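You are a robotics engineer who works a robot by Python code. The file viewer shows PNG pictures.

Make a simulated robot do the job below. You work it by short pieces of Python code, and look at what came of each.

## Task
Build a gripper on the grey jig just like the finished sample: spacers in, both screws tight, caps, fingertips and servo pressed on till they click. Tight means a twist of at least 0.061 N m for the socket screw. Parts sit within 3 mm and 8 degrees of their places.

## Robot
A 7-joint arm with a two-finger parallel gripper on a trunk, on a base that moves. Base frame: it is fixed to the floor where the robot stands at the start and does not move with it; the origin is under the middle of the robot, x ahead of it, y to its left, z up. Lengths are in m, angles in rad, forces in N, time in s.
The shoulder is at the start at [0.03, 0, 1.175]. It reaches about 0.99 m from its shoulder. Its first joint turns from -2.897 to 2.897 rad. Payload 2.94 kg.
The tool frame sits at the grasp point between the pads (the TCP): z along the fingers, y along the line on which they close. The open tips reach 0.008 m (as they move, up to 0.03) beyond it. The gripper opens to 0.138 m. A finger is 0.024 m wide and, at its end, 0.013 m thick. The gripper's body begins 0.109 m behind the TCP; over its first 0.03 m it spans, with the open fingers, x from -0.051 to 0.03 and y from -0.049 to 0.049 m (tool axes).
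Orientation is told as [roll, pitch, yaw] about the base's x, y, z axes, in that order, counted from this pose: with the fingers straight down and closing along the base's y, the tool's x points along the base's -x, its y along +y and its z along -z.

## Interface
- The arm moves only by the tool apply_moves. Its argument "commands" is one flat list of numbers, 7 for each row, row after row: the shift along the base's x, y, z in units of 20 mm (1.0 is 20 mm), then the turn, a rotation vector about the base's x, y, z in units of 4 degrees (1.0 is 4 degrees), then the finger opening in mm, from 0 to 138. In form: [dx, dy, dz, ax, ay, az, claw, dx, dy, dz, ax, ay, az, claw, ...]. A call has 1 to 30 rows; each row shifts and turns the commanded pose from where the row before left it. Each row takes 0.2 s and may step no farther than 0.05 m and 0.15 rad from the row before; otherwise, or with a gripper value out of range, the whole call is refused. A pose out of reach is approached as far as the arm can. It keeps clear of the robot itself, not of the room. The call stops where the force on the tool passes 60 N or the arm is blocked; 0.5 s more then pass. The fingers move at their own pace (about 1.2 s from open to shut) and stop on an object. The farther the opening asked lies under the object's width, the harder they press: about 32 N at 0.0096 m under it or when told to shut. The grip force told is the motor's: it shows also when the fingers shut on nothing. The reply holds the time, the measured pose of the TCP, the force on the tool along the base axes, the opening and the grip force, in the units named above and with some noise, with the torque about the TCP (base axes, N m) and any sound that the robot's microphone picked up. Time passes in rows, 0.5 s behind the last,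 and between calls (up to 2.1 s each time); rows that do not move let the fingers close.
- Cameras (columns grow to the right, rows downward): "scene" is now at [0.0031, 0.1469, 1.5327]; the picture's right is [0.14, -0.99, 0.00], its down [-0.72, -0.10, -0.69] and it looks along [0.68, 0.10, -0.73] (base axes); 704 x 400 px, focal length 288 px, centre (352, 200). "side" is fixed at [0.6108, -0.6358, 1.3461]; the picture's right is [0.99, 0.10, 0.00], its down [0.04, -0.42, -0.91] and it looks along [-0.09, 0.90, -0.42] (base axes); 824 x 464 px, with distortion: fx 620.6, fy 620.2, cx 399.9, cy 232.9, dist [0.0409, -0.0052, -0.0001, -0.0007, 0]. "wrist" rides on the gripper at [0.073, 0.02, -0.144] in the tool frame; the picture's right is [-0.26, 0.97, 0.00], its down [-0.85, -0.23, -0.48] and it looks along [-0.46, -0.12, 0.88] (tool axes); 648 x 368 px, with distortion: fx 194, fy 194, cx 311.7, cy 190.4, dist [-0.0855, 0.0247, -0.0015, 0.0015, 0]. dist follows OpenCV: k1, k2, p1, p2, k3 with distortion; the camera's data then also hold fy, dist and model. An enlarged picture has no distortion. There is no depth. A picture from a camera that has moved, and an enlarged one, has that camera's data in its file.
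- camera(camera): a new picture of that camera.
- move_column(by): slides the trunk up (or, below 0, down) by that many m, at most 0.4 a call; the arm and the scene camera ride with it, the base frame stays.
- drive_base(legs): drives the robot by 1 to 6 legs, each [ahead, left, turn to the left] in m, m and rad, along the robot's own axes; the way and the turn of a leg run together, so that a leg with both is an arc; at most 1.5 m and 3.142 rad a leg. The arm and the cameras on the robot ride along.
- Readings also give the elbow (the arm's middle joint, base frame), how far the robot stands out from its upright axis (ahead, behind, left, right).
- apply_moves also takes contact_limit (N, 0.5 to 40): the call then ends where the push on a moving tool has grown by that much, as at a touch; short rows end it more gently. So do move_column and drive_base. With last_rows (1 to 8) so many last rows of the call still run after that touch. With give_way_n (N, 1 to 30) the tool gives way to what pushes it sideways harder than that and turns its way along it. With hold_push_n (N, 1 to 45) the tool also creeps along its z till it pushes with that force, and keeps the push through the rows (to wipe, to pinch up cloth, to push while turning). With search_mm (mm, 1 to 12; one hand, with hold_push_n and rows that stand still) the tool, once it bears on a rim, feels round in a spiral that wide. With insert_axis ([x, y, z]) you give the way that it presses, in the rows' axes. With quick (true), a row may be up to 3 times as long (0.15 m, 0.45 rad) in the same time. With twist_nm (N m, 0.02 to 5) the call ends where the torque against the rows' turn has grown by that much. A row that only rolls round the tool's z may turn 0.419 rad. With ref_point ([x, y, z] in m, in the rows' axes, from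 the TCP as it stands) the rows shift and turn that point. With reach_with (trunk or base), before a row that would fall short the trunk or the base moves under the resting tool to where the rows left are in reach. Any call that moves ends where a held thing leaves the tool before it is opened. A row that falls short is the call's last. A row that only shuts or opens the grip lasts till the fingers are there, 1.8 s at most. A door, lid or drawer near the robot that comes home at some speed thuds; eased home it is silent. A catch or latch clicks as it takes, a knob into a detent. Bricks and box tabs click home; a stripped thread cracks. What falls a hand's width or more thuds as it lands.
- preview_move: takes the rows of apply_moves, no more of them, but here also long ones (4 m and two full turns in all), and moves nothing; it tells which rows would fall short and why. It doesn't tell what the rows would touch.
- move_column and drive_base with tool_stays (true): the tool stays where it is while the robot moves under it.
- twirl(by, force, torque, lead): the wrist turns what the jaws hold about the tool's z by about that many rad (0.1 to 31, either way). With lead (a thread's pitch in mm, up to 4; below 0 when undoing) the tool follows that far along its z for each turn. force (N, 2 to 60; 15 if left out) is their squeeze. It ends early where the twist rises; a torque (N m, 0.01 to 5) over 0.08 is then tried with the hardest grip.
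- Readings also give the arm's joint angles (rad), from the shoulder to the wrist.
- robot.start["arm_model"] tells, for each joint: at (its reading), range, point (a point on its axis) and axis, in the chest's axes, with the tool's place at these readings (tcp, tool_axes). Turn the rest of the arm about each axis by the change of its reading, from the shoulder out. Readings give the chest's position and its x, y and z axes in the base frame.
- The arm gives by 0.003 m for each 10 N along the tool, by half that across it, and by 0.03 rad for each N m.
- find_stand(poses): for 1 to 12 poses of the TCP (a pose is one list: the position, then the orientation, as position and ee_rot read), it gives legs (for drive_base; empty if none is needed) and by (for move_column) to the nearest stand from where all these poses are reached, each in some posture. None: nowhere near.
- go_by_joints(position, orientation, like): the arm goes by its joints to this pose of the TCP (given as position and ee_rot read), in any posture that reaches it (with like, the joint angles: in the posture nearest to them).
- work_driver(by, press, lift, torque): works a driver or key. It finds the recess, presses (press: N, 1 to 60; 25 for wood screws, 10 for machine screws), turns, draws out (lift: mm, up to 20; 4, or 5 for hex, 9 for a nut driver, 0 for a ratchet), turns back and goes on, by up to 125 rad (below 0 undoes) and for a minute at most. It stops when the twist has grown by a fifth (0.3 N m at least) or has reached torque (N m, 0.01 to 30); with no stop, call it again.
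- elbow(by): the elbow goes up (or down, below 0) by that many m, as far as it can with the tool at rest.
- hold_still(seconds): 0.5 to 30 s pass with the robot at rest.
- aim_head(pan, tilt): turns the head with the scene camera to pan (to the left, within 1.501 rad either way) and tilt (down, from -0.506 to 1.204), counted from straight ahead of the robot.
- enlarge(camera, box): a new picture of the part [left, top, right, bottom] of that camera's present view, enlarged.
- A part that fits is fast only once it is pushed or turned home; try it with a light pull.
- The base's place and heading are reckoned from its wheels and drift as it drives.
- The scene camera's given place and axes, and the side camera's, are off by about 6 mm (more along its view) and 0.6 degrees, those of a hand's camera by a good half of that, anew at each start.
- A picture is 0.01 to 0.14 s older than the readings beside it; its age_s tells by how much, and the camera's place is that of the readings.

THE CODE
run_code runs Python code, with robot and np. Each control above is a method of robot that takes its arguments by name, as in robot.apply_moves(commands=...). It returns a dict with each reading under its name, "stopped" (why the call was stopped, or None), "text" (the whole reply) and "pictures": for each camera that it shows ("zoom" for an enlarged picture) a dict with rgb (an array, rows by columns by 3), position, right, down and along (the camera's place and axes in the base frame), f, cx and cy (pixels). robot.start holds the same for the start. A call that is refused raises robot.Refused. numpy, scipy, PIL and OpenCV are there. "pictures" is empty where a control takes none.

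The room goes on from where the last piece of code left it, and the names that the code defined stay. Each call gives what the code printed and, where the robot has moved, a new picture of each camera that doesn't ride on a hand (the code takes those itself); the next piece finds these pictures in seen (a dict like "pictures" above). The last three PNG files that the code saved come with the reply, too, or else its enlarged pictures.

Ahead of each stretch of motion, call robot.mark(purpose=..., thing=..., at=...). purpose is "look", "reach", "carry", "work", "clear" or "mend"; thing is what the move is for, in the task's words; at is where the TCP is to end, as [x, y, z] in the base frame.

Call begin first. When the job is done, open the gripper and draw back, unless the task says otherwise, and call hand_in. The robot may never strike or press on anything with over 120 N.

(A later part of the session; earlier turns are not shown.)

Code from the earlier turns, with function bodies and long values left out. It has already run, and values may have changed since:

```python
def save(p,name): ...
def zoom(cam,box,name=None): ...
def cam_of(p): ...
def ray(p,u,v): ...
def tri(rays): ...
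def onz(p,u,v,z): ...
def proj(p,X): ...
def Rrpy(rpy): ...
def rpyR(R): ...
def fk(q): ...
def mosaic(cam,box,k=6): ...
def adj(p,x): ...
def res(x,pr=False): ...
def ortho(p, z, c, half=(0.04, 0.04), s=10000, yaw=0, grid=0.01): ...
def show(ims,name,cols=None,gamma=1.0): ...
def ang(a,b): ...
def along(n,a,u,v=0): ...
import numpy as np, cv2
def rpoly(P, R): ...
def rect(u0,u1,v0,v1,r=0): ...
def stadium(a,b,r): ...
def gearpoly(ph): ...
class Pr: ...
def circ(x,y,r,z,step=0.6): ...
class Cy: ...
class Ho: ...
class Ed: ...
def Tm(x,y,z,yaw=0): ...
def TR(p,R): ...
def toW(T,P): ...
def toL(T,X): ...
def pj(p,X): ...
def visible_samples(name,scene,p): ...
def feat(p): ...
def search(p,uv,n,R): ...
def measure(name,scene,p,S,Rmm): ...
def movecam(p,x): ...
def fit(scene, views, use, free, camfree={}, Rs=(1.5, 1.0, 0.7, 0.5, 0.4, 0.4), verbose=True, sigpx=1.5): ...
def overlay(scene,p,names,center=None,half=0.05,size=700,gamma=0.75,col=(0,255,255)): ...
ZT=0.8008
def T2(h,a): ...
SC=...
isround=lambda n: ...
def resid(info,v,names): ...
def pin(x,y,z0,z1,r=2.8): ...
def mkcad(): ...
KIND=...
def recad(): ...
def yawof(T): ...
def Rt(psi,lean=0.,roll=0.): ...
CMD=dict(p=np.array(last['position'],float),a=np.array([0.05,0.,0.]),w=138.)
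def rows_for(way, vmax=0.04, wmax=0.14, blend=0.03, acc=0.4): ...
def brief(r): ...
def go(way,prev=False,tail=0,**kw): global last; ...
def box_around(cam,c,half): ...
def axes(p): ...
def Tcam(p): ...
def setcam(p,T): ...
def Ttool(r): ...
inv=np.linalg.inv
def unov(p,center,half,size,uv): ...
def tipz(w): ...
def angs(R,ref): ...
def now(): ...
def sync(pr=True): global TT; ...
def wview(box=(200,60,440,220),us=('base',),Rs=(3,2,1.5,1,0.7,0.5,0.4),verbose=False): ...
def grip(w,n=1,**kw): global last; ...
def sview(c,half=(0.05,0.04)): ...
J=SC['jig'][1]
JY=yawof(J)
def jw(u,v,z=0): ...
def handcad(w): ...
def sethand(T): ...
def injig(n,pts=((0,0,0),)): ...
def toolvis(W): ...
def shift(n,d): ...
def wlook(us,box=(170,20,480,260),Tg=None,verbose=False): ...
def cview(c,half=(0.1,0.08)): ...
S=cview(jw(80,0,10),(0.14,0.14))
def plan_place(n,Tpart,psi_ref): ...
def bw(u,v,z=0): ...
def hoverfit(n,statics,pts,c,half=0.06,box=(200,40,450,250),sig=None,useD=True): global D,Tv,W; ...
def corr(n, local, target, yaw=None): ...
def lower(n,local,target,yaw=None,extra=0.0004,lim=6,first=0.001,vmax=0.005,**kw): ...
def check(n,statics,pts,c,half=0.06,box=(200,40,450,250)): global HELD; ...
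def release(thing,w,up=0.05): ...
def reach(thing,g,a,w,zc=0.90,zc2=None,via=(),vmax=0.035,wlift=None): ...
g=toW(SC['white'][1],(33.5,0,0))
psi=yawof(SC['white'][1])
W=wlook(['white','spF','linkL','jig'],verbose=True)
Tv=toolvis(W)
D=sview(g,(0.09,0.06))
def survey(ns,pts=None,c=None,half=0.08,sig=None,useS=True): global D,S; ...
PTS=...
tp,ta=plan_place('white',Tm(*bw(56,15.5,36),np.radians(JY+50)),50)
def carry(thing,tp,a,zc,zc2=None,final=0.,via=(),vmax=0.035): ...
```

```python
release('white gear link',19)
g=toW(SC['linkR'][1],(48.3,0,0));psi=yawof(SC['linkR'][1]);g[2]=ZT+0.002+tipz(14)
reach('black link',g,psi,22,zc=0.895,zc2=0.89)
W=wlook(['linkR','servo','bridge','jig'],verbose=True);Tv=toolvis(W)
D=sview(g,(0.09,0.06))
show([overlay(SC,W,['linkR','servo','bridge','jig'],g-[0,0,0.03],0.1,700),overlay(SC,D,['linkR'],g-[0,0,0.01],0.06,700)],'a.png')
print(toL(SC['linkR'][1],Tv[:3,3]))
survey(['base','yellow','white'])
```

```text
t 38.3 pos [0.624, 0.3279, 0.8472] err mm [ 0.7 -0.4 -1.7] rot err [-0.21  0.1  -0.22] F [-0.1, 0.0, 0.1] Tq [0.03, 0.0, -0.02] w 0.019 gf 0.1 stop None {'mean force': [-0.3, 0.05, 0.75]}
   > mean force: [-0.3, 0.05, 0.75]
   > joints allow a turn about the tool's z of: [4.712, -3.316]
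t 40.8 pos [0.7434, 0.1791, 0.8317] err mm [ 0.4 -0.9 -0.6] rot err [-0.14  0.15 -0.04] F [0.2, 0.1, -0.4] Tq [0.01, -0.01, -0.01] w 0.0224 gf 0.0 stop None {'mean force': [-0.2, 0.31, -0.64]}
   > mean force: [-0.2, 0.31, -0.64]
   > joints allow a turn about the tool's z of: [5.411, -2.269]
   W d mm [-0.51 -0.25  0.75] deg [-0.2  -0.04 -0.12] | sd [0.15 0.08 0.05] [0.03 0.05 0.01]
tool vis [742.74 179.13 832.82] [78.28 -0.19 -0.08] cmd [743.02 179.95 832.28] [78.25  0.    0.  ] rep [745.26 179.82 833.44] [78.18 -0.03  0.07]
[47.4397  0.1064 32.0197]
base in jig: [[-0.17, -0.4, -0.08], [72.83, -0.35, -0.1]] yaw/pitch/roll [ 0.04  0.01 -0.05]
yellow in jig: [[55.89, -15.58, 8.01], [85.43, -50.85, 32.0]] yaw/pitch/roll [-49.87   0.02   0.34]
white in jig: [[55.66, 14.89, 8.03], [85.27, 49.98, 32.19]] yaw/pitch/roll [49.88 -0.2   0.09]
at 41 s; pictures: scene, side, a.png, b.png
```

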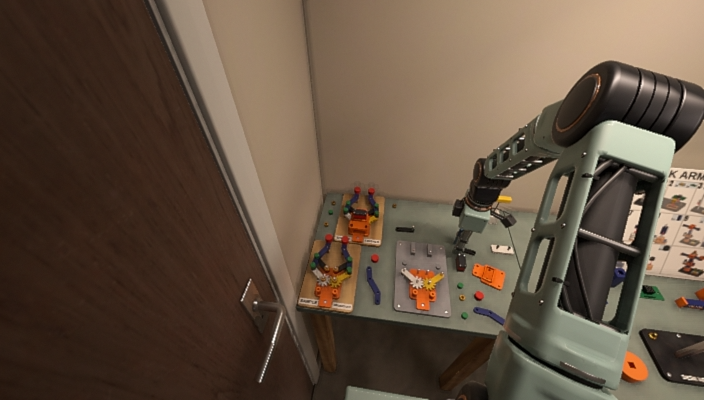

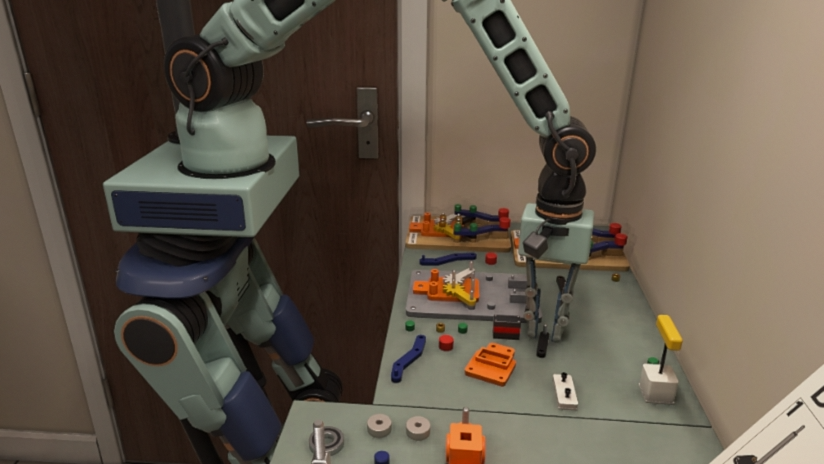

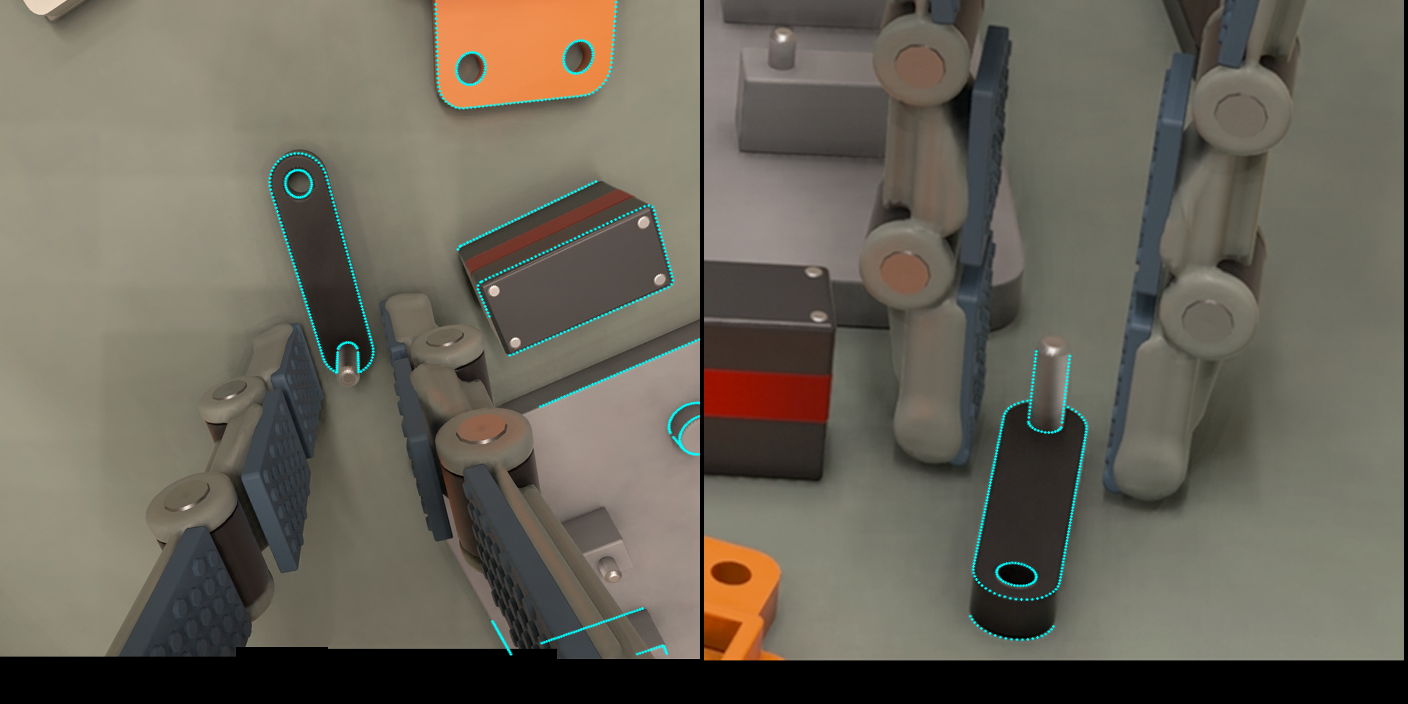

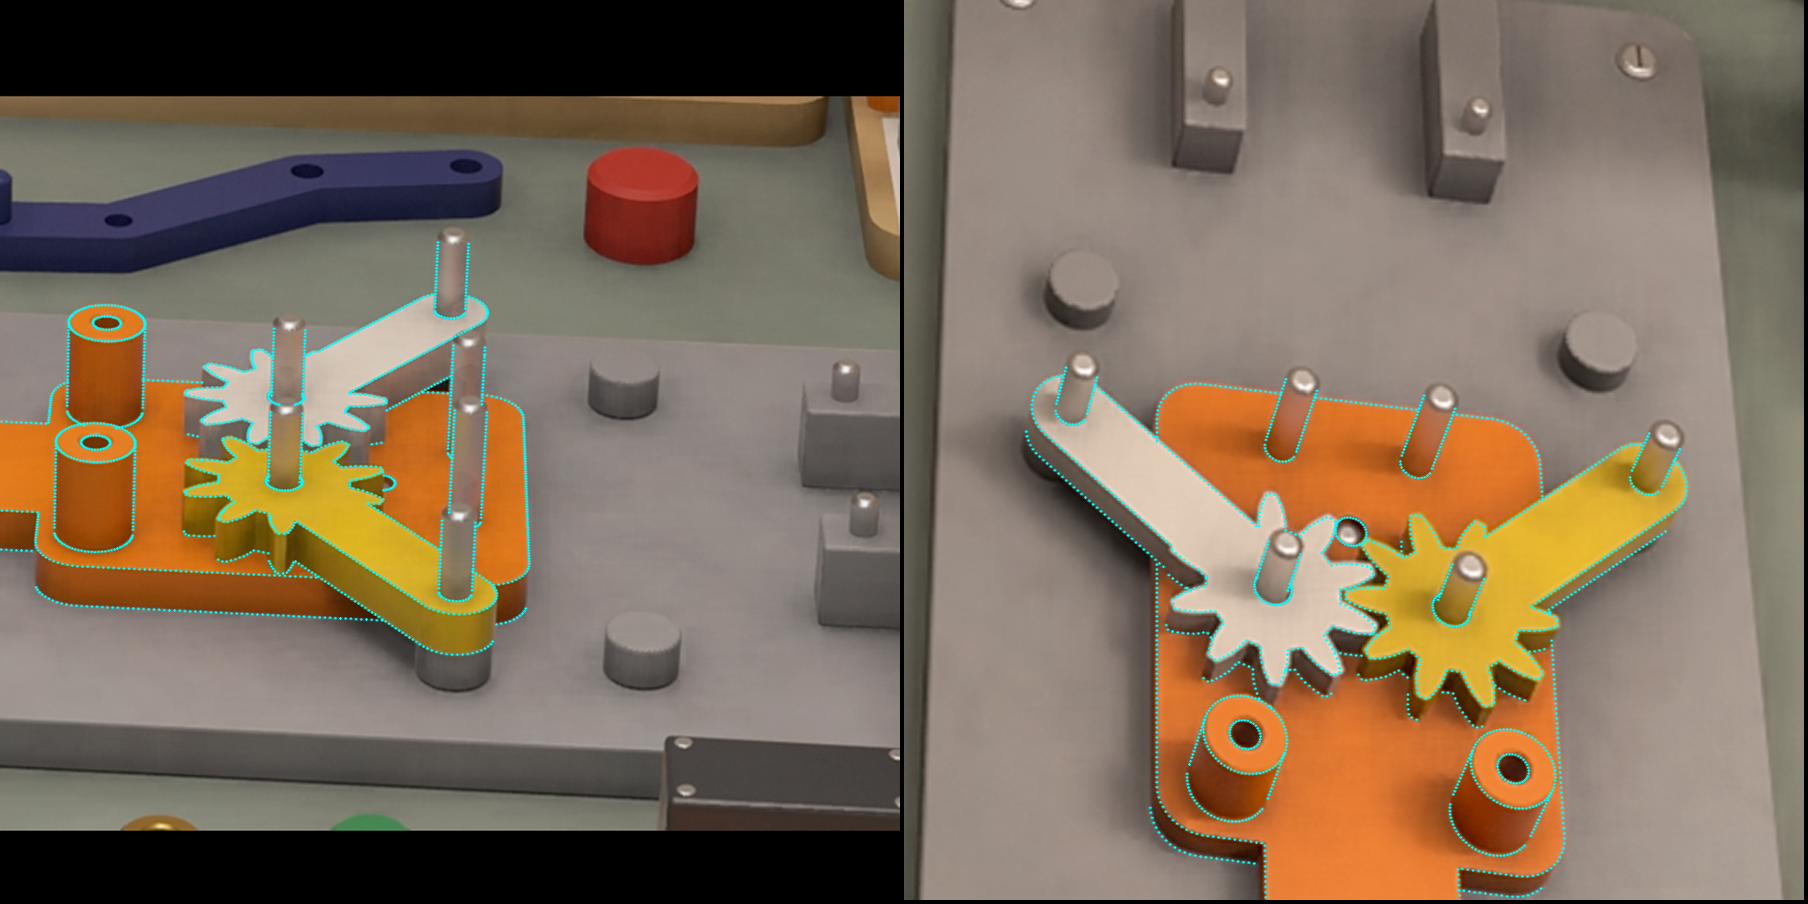

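```python
grip(6,2)
HELD=inv(Tv)@SC['linkR'][1]
tp,ta=plan_place('linkR',Tm(*bw(88,12,36),np.radians(JY+50)),50);print(tp,ta)
carry('black link',tp+[0.0006,0,0],ta[0],0.895,final=0.028)
T=hoverfit('linkR',['base','jig','yellow','white'],((0,0,0),(46,0,0)),jw(100,25,30))
```

```text
t 41.8 pos [0.7433, 0.1796, 0.8317] err mm [ 0.3 -0.4 -0.6] rot err [-0.14  0.15 -0.04] F [0.1, 0.2, 0.6] Tq [-0.02, -0.01, -0.02] w 0.014 gf 20.7 stop None {'mean force': [-0.34, -0.09, 0.04]}
   > mean force: [-0.34, -0.09, 0.04]
   > joints allow a turn about the tool's z of: [5.411, -2.269]
[0.6636 0.3365 0.8787] [50.4295 -0.1915 -0.0769]
t 44.1 pos [0.6645, 0.3382, 0.8779] err mm [ 0.3  1.7 -0.8] rot err [ 0.21 -0.02  0.16] F [-0.1, 0.6, 0.3] Tq [-0.03, 0.01, 0.0] w 0.014 gf 20.1 stop None {'mean force': [0.36, -0.14, -0.07]}
   > mean force: [0.36, -0.14, -0.07]
   > joints allow a turn about the tool's z of: [4.712, -3.142]
   linkR d mm [-0.42 -1.14  0.13] deg [-1.29 -1.26  0.71] | sd [0.06 0.06 0.07] [0.26 0.33 0.07]
   W d mm [ 0.03 -0.01  0.02] deg [0.   0.01 0.  ] | sd [0.12 0.14 0.05] [0.04 0.03 0.01]
linkR in jig: [[87.46, 10.66, 36.05], [116.49, 46.34, 36.22]] yaw/pitch/roll [50.86 -0.22 -1.86]
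tool vis [663.41 336.55 879.1 ] [50.57  0.23 -0.14] cmd [664.22 336.53 878.71] [50.43  0.    0.  ] rep [664.33 335.82 880.18] [50.62  0.15  0.05]
at 44 s; pictures: scene, side, a.png
```

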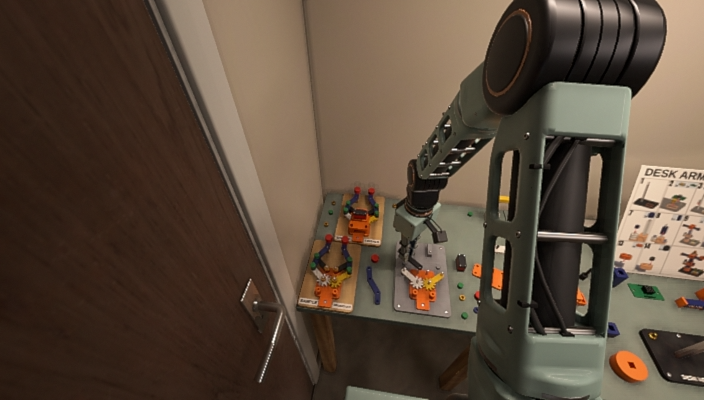

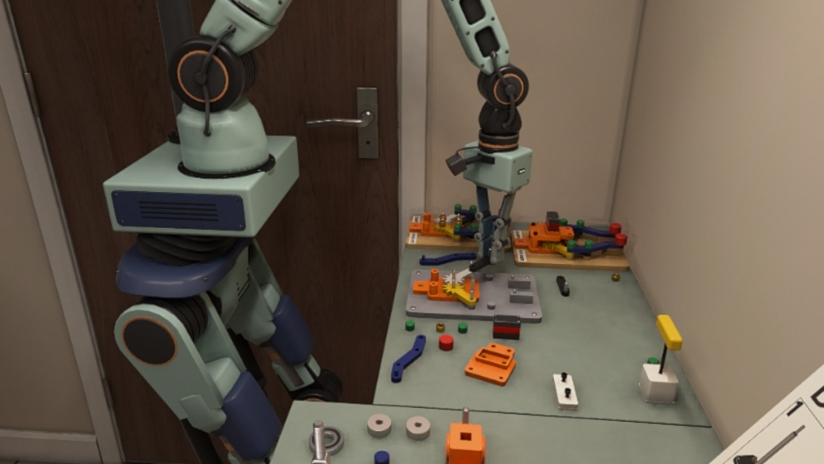

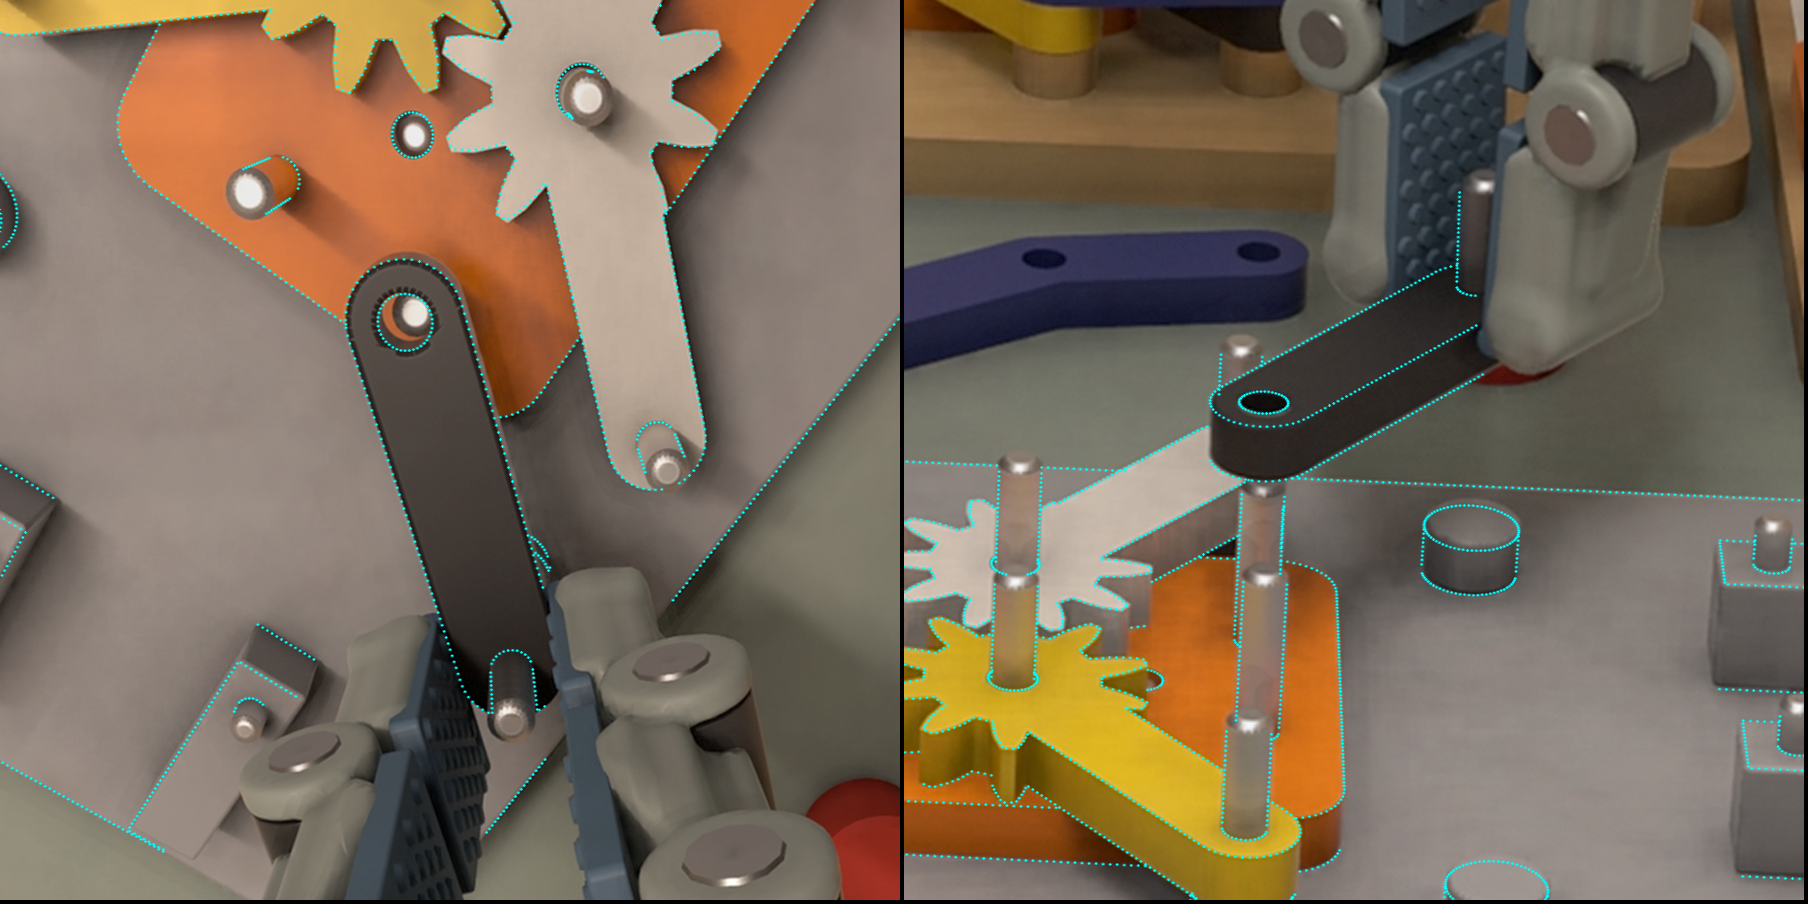

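```python
HELD=inv(Tv)@SC['linkR'][1]
lower('linkR',(0,0,2),bw(88,12,10),JY+50,first=0.002)
T=hoverfit('linkR',['base','jig','yellow','white'],((0,0,0),(46,0,0)),jw(100,30,15))
```

```text
correction [  0.98   0.52 -28.16] -0.86
t 46.4 pos [0.6644, 0.3369, 0.8499] err mm [-0.8 -0.1 -0.3] rot err [ 0.17 -0.15 -0.18] F [-0.9, 0.0, 3.1] Tq [-0.07, 0.08, 0.05] w 0.014 gf 20.3 stop None {}
   > joints allow a turn about the tool's z of: [4.712, -3.142]
   linkR d mm [-0.08  0.01  0.15] deg [ 0.14  0.09 -0.06] | sd [0.06 0.05 0.09] [0.27 0.3  0.08]
   W d mm [-0.13 -0.02  0.  ] deg [ 0.01 -0.04 -0.  ] | sd [0.12 0.11 0.04] [0.04 0.04 0.01]
linkR in jig: [[87.66, 11.73, 8.29], [117.44, 46.78, 8.47]] yaw/pitch/roll [49.64 -0.23 -1.69]
tool vis [664.45 337.   851.2 ] [49.41  0.22 -0.15] cmd [665.2  337.05 850.16] [49.57  0.    0.  ] rep [664.41 337.6  851.41] [49.37  0.16 -0.  ]
at 46 s; pictures: scene, side, a.png
```

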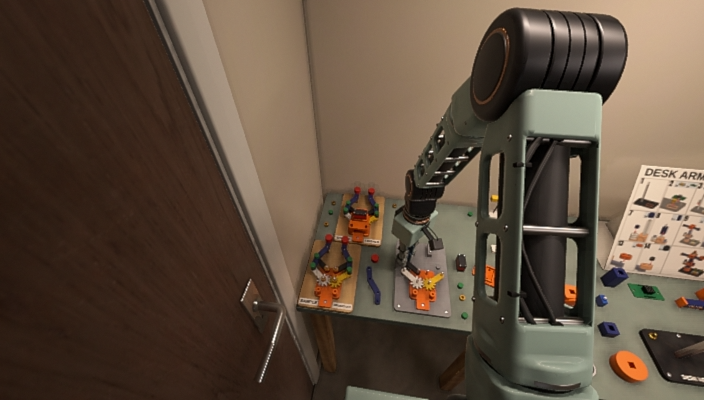

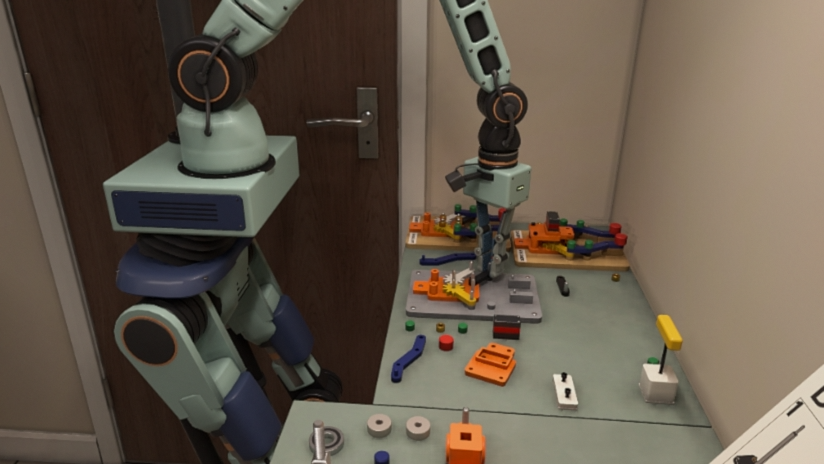

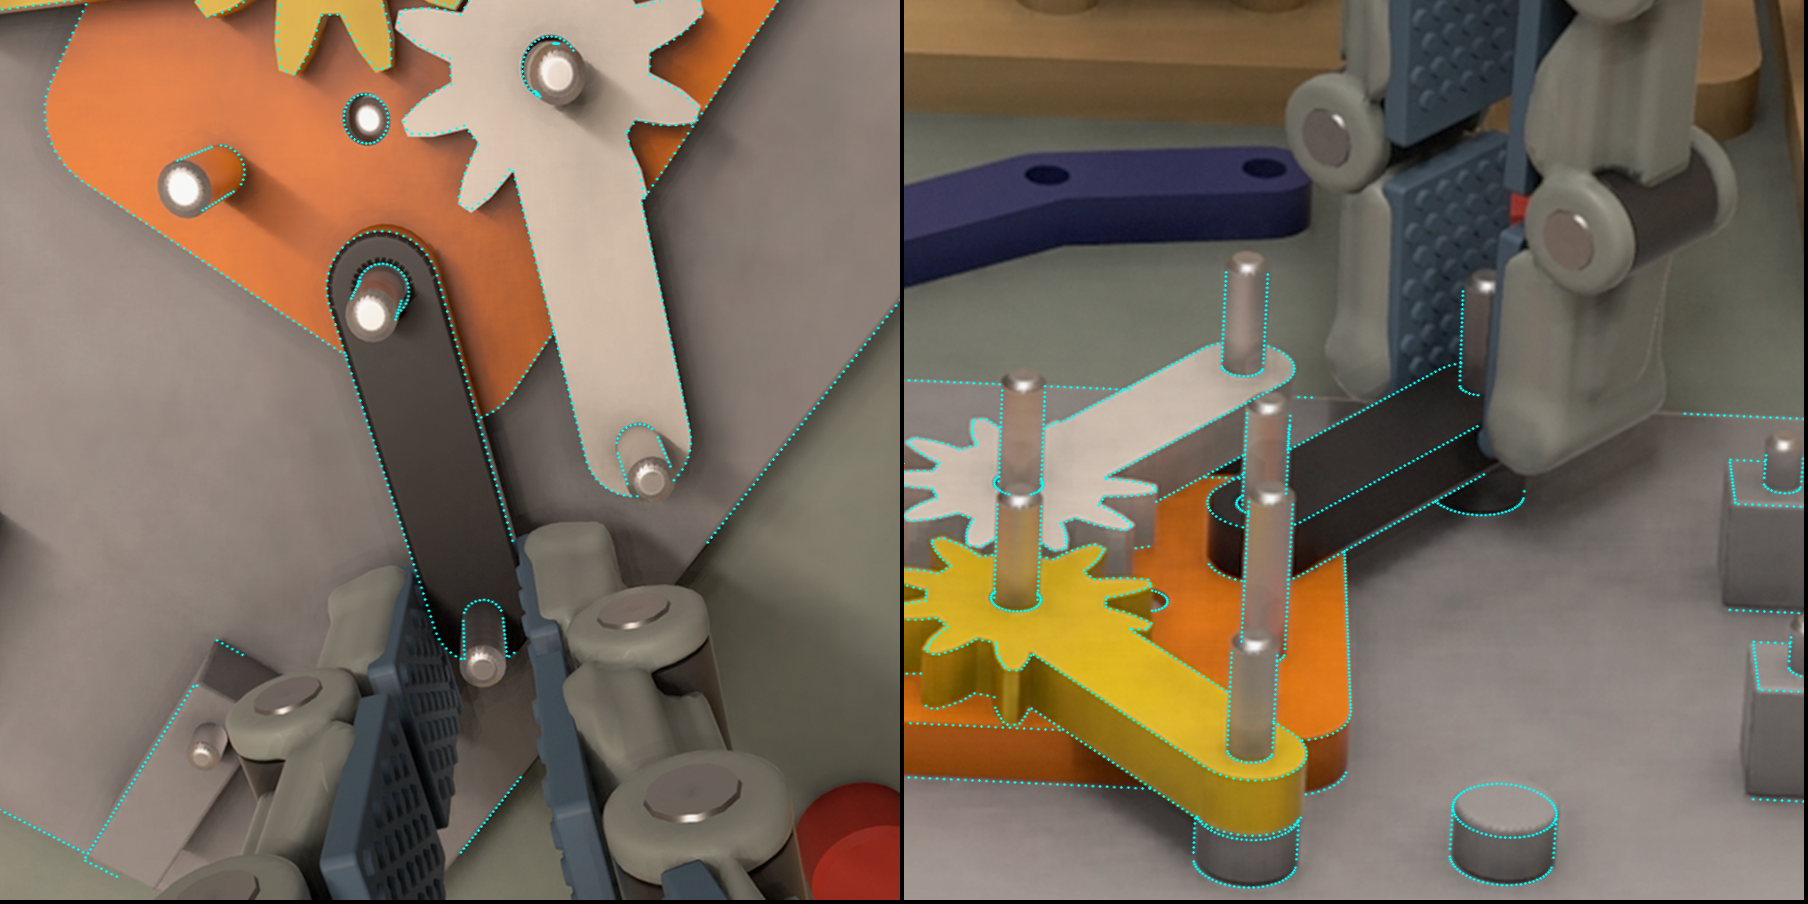

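```python
release('black link',18.5)
g=toW(SC['linkL'][1],(47.3,0,0));psi=yawof(SC['linkL'][1]);g[2]=ZT+0.0018+tipz(14)
reach('second black link',g,psi,24,zc=0.91,zc2=0.89)
W=wlook(['linkL','spF','jig','redL'],verbose=True);Tv=toolvis(W)
D=sview(g,(0.09,0.06))
show([overlay(SC,W,['linkL','spF','jig','redL'],g-[0,0,0.03],0.1,600),overlay(SC,D,['linkL'],g-[0,0,0.01],0.06,600)],'a.png')
print(toL(SC['linkL'][1],Tv[:3,3]))
survey(['base','yellow','white','linkR'])
```

```text
t 47.4 pos [0.6643, 0.3369, 0.8499] err mm [-0.9 -0.1 -0.3] rot err [ 0.17 -0.15 -0.18] F [0.1, -0.8, -0.4] Tq [0.02, 0.0, 0.01] w 0.0183 gf 0.1 stop None {'mean force': [0.44, 0.07, -0.19]}
   > mean force: [0.44, 0.07, -0.19]
   > joints allow a turn about the tool's z of: [4.712, -3.142]
t 52.3 pos [0.7918, 0.3121, 0.8323] err mm [-0.3  0.7  0.2] rot err [ 0.11  0.12 -0.05] F [-0.3, 0.3, -1.2] Tq [0.01, 0.0, 0.0] w 0.0236 gf 0.1 stop None {'mean force': [0.06, -0.32, -0.26]}
   > mean force: [0.06, -0.32, -0.26]
   > joints allow a turn about the tool's z of: [2.094, -5.236]
   W d mm [-0.2   0.75  0.8 ] deg [ 0.02  0.26 -0.19] | sd [0.17 0.27 0.09] [0.09 0.05 0.01]
tool vis [790.98 312.27 832.93] [-86.68  -0.03  -0.26] cmd [792.08 311.43 832.08] [-86.64   0.     0.  ] rep [792.45 312.05 833.97] [-86.69  -0.23  -0.18]
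[46.4001 -1.0437 32.1346]
base in jig: [[-0.05, -0.4, -0.07], [72.95, -0.29, -0.01]] yaw/pitch/roll [ 0.09 -0.05 -0.03]
yellow in jig: [[55.97, -15.61, 8.05], [85.35, -50.99, 32.08]] yaw/pitch/roll [-50.1   -0.04   0.36]
white in jig: [[55.75, 14.88, 8.05], [85.33, 49.98, 32.23]] yaw/pitch/roll [49.88 -0.22  0.02]
linkR in jig: [[87.89, 11.63, 8.25], [117.07, 47.26, 32.15]] yaw/pitch/roll [49.84  0.11 -1.63]
at 52 s; pictures: scene, side, a.png, b.png
```

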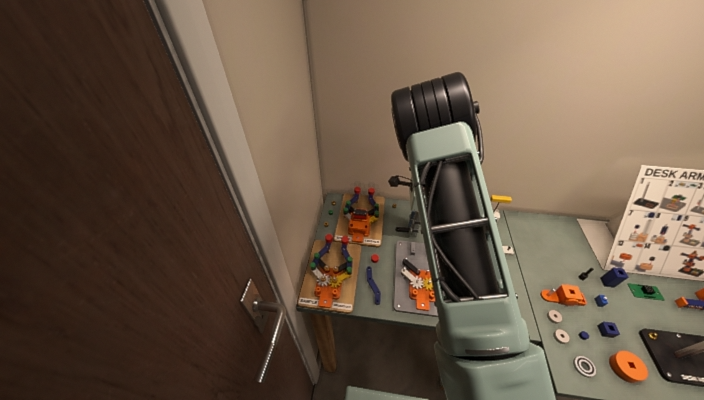

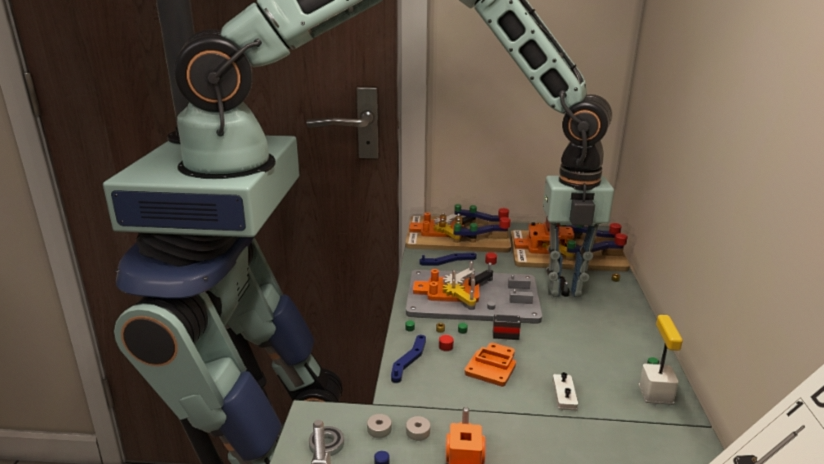

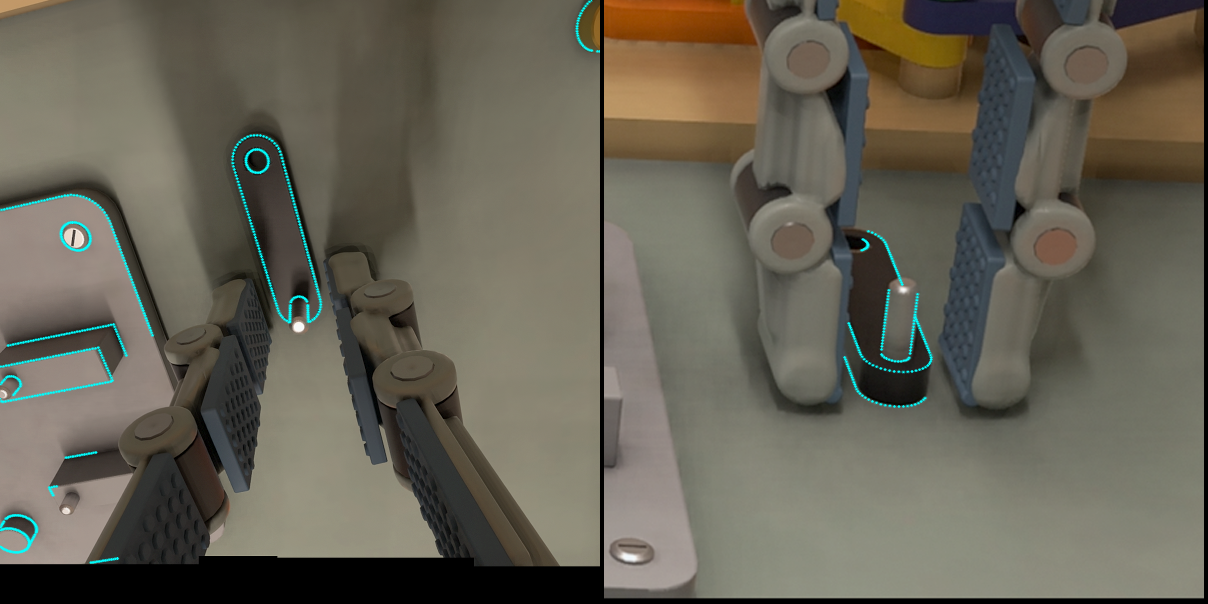

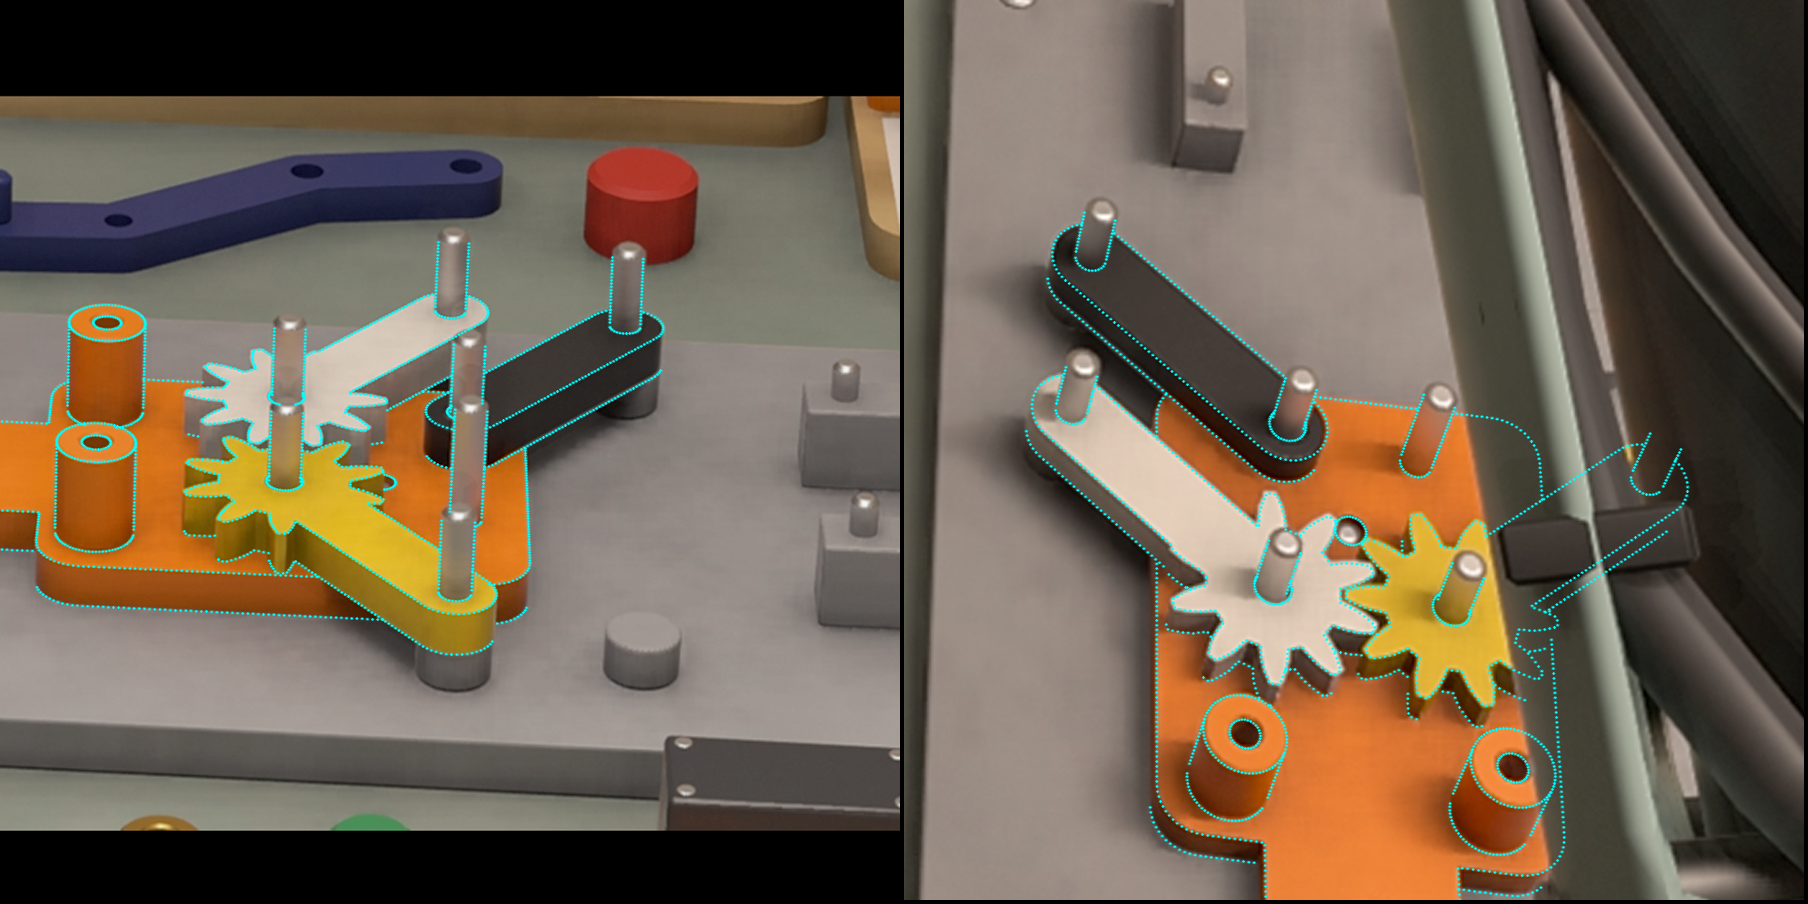

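```python
def level(n,z=None):
    T=SC[n][1];SC[n]=(SC[n][0],Tm(T[0,3],T[1,3],T[2,3] if z is None else J[2,3]+z*1e-3,np.radians(yawof(T))))
for n,z in (('base',0),('yellow',8),('white',8),('linkR',8)): level(n,z)
grip(6,2)
def centred(n,Tv,local):
    H=inv(Tv)@SC[n][1];y=toW(H,local)[1];H[1,3]-=y;return H
HELD=centred('linkL',Tv,(42,0,4))
tp,ta=plan_place('linkL',Tm(*bw(88,-12,36),np.radians(JY-50)),-50);print(tp,ta)
carry('second black link',tp+[0.0008,-0.0003,0],ta[0],0.895,final=0.028)
T=hoverfit('linkL',['base','jig','yellow','white','linkR'],((0,0,0),(46,0,0)),jw(100,-25,30),sig=[.002]*3+[.01,.01,.03])
```

```text
t 53.3 pos [0.7918, 0.3121, 0.8322] err mm [-0.3  0.7  0.1] rot err [ 0.11  0.12 -0.05] F [-0.1, 0.0, 0.2] Tq [0.01, 0.01, 0.0] w 0.0139 gf 26.3 stop None {'mean force': [-0.16, -0.1, 0.26]}
   > mean force: [-0.16, -0.1, 0.26]
   > joints allow a turn about the tool's z of: [2.094, -5.236]
[0.6639 0.2407 0.8789] [-49.6408  -0.0316  -0.2611]
t 55.6 pos [0.6638, 0.2414, 0.8788] err mm [-0.9  1.  -0.1] rot err [0.15 0.35 0.08] F [-0.8, 0.3, -0.2] Tq [0.0, 0.03, 0.0] w 0.0139 gf 26.8 stop None {'mean force': [0.32, 0.21, -0.18]}
   > mean force: [0.32, 0.21, -0.18]
   > joints allow a turn about the tool's z of: [3.142, -4.712]
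   linkL d mm [0.65 0.5  0.34] deg [ 0.11 -0.09 -0.54] | sd [0.06 0.06 0.1 ] [0.3  0.3  0.08]
   W d mm [ 0.    0.07 -0.01] deg [-0.02  0.    0.  ] | sd [0.09 0.13 0.04] [0.04 0.02 0.01]
linkL in jig: [[87.96, -11.34, 37.01], [117.25, -46.81, 36.72]] yaw/pitch/roll [-50.46   0.36   0.05]
tool vis [663.49 241.08 879.33] [-49.55  -0.36  -0.36] cmd [664.73 240.4  878.93] [-49.64   0.     0.  ] rep [664.95 241.93 879.09] [-49.57  -0.25  -0.33]
at 56 s; pictures: scene, side, a.png
```

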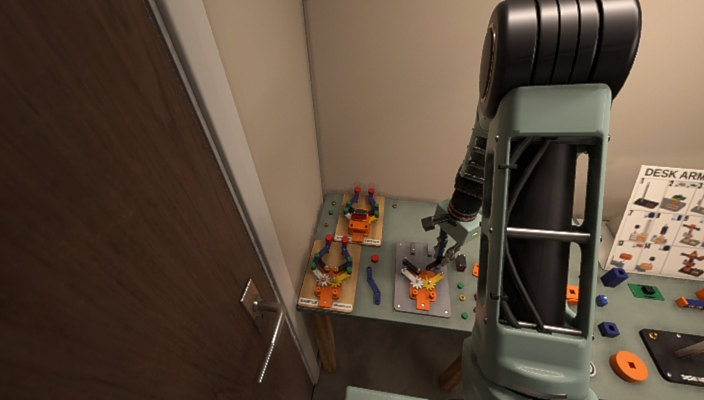

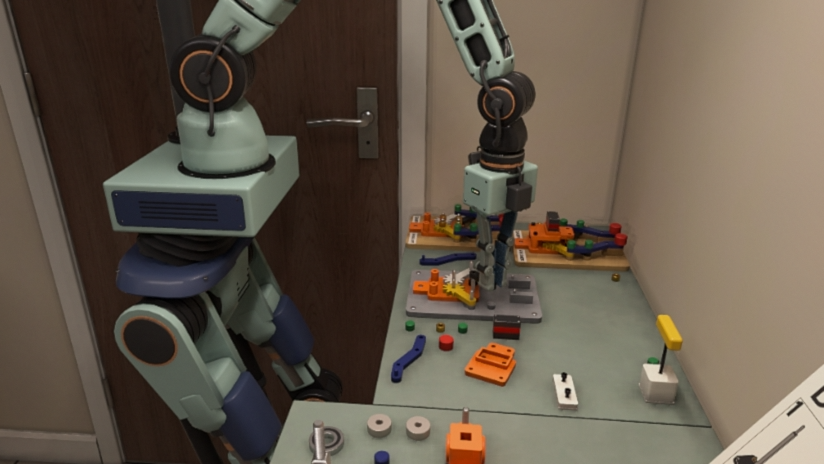

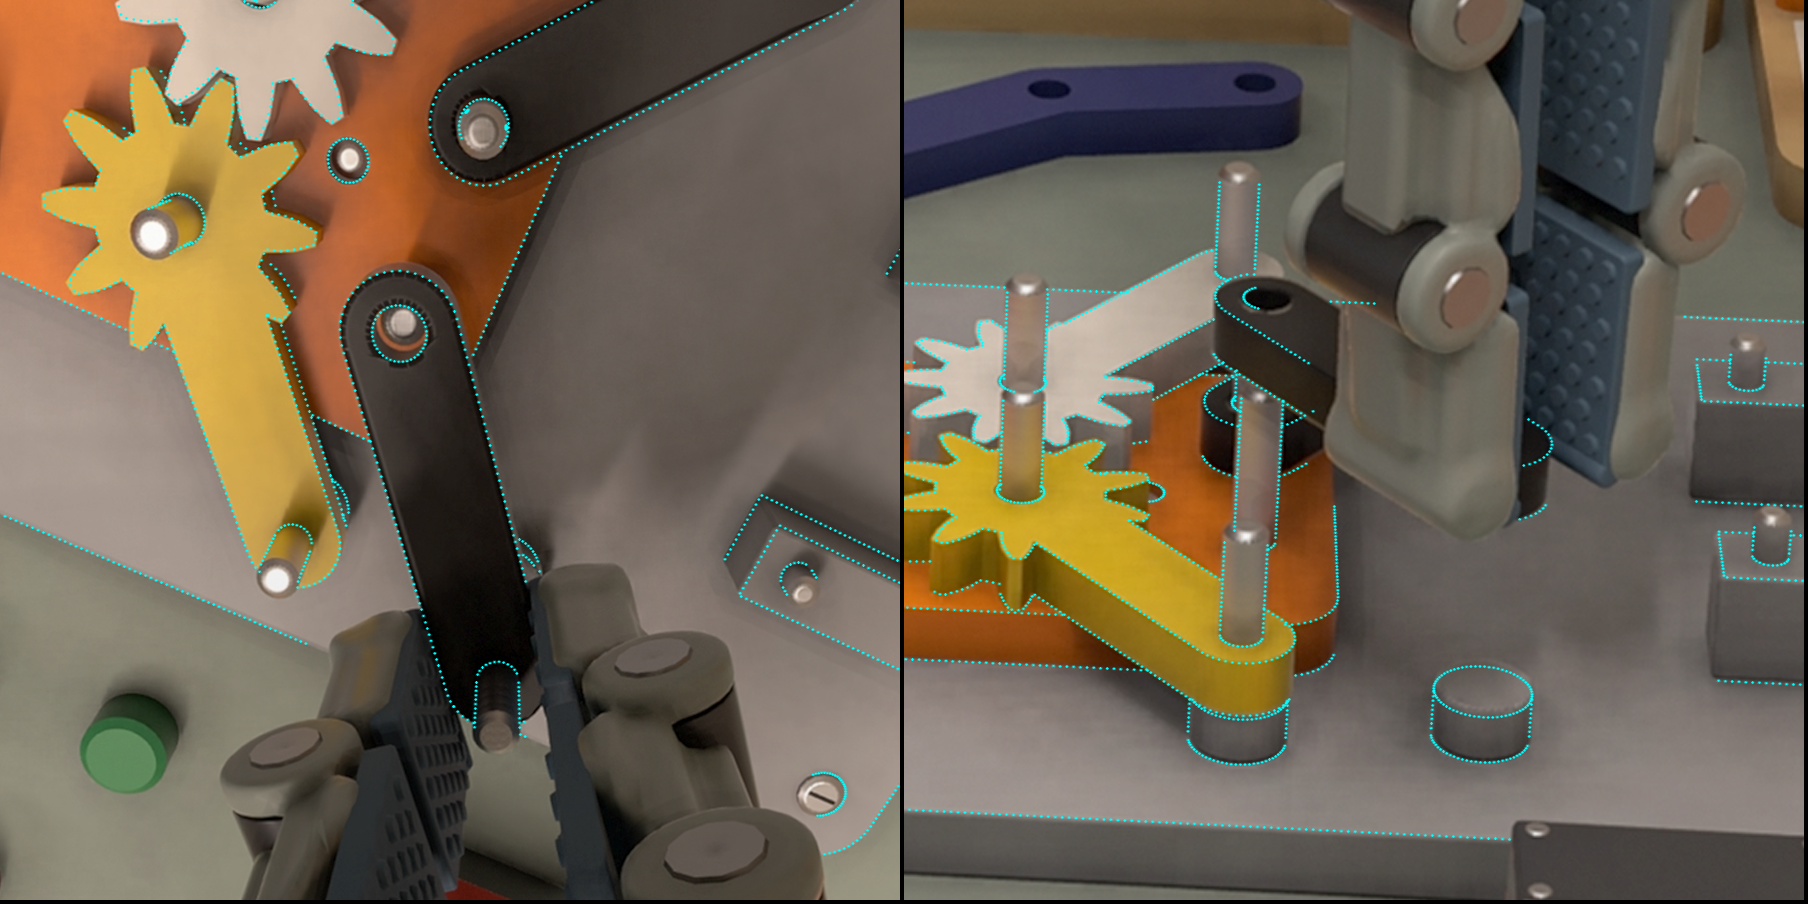

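```python
HELD=inv(Tv)@SC['linkL'][1]
lower('linkL',(0,0,2),bw(88,-12,10),JY-50,first=0.002,extra=0.0003)
T=hoverfit('linkL',['base','jig','yellow','white','linkR'],((0,0,0),(46,0,0)),jw(100,-30,15),sig=[.002]*3+[.01,.01,.03])
```

```text
correction [  0.29  -0.68 -29.01] 0.46
t 57.7 pos [0.6653, 0.2406, 0.8502] err mm [0.3 0.9 0.6] rot err [ 0.04  0.04 -0.2 ] F [-0.6, 0.1, 3.6] Tq [-0.01, 0.03, 0.0] w 0.0139 gf 26.4 stop None {}
   > joints allow a turn about the tool's z of: [3.142, -4.712]
   linkL d mm [-0.07 -0.02 -0.2 ] deg [-0.15  0.11  0.03] | sd [0.06 0.06 0.12] [0.32 0.32 0.08]
   W d mm [ 0.02 -0.02  0.01] deg [ 0.01  0.   -0.  ] | sd [0.09 0.11 0.04] [0.04 0.03 0.01]
linkL in jig: [[88.36, -12.23, 8.38], [117.8, -47.57, 8.16]] yaw/pitch/roll [-50.2    0.27   0.08]
tool vis [663.99 240.27 850.94] [-49.33  -0.31  -0.15] cmd [665.02 239.72 849.62] [-49.19   0.     0.  ] rep [665.66 240.68 849.61] [-49.26  -0.23  -0.01]
at 58 s; pictures: scene, side, a.png
```

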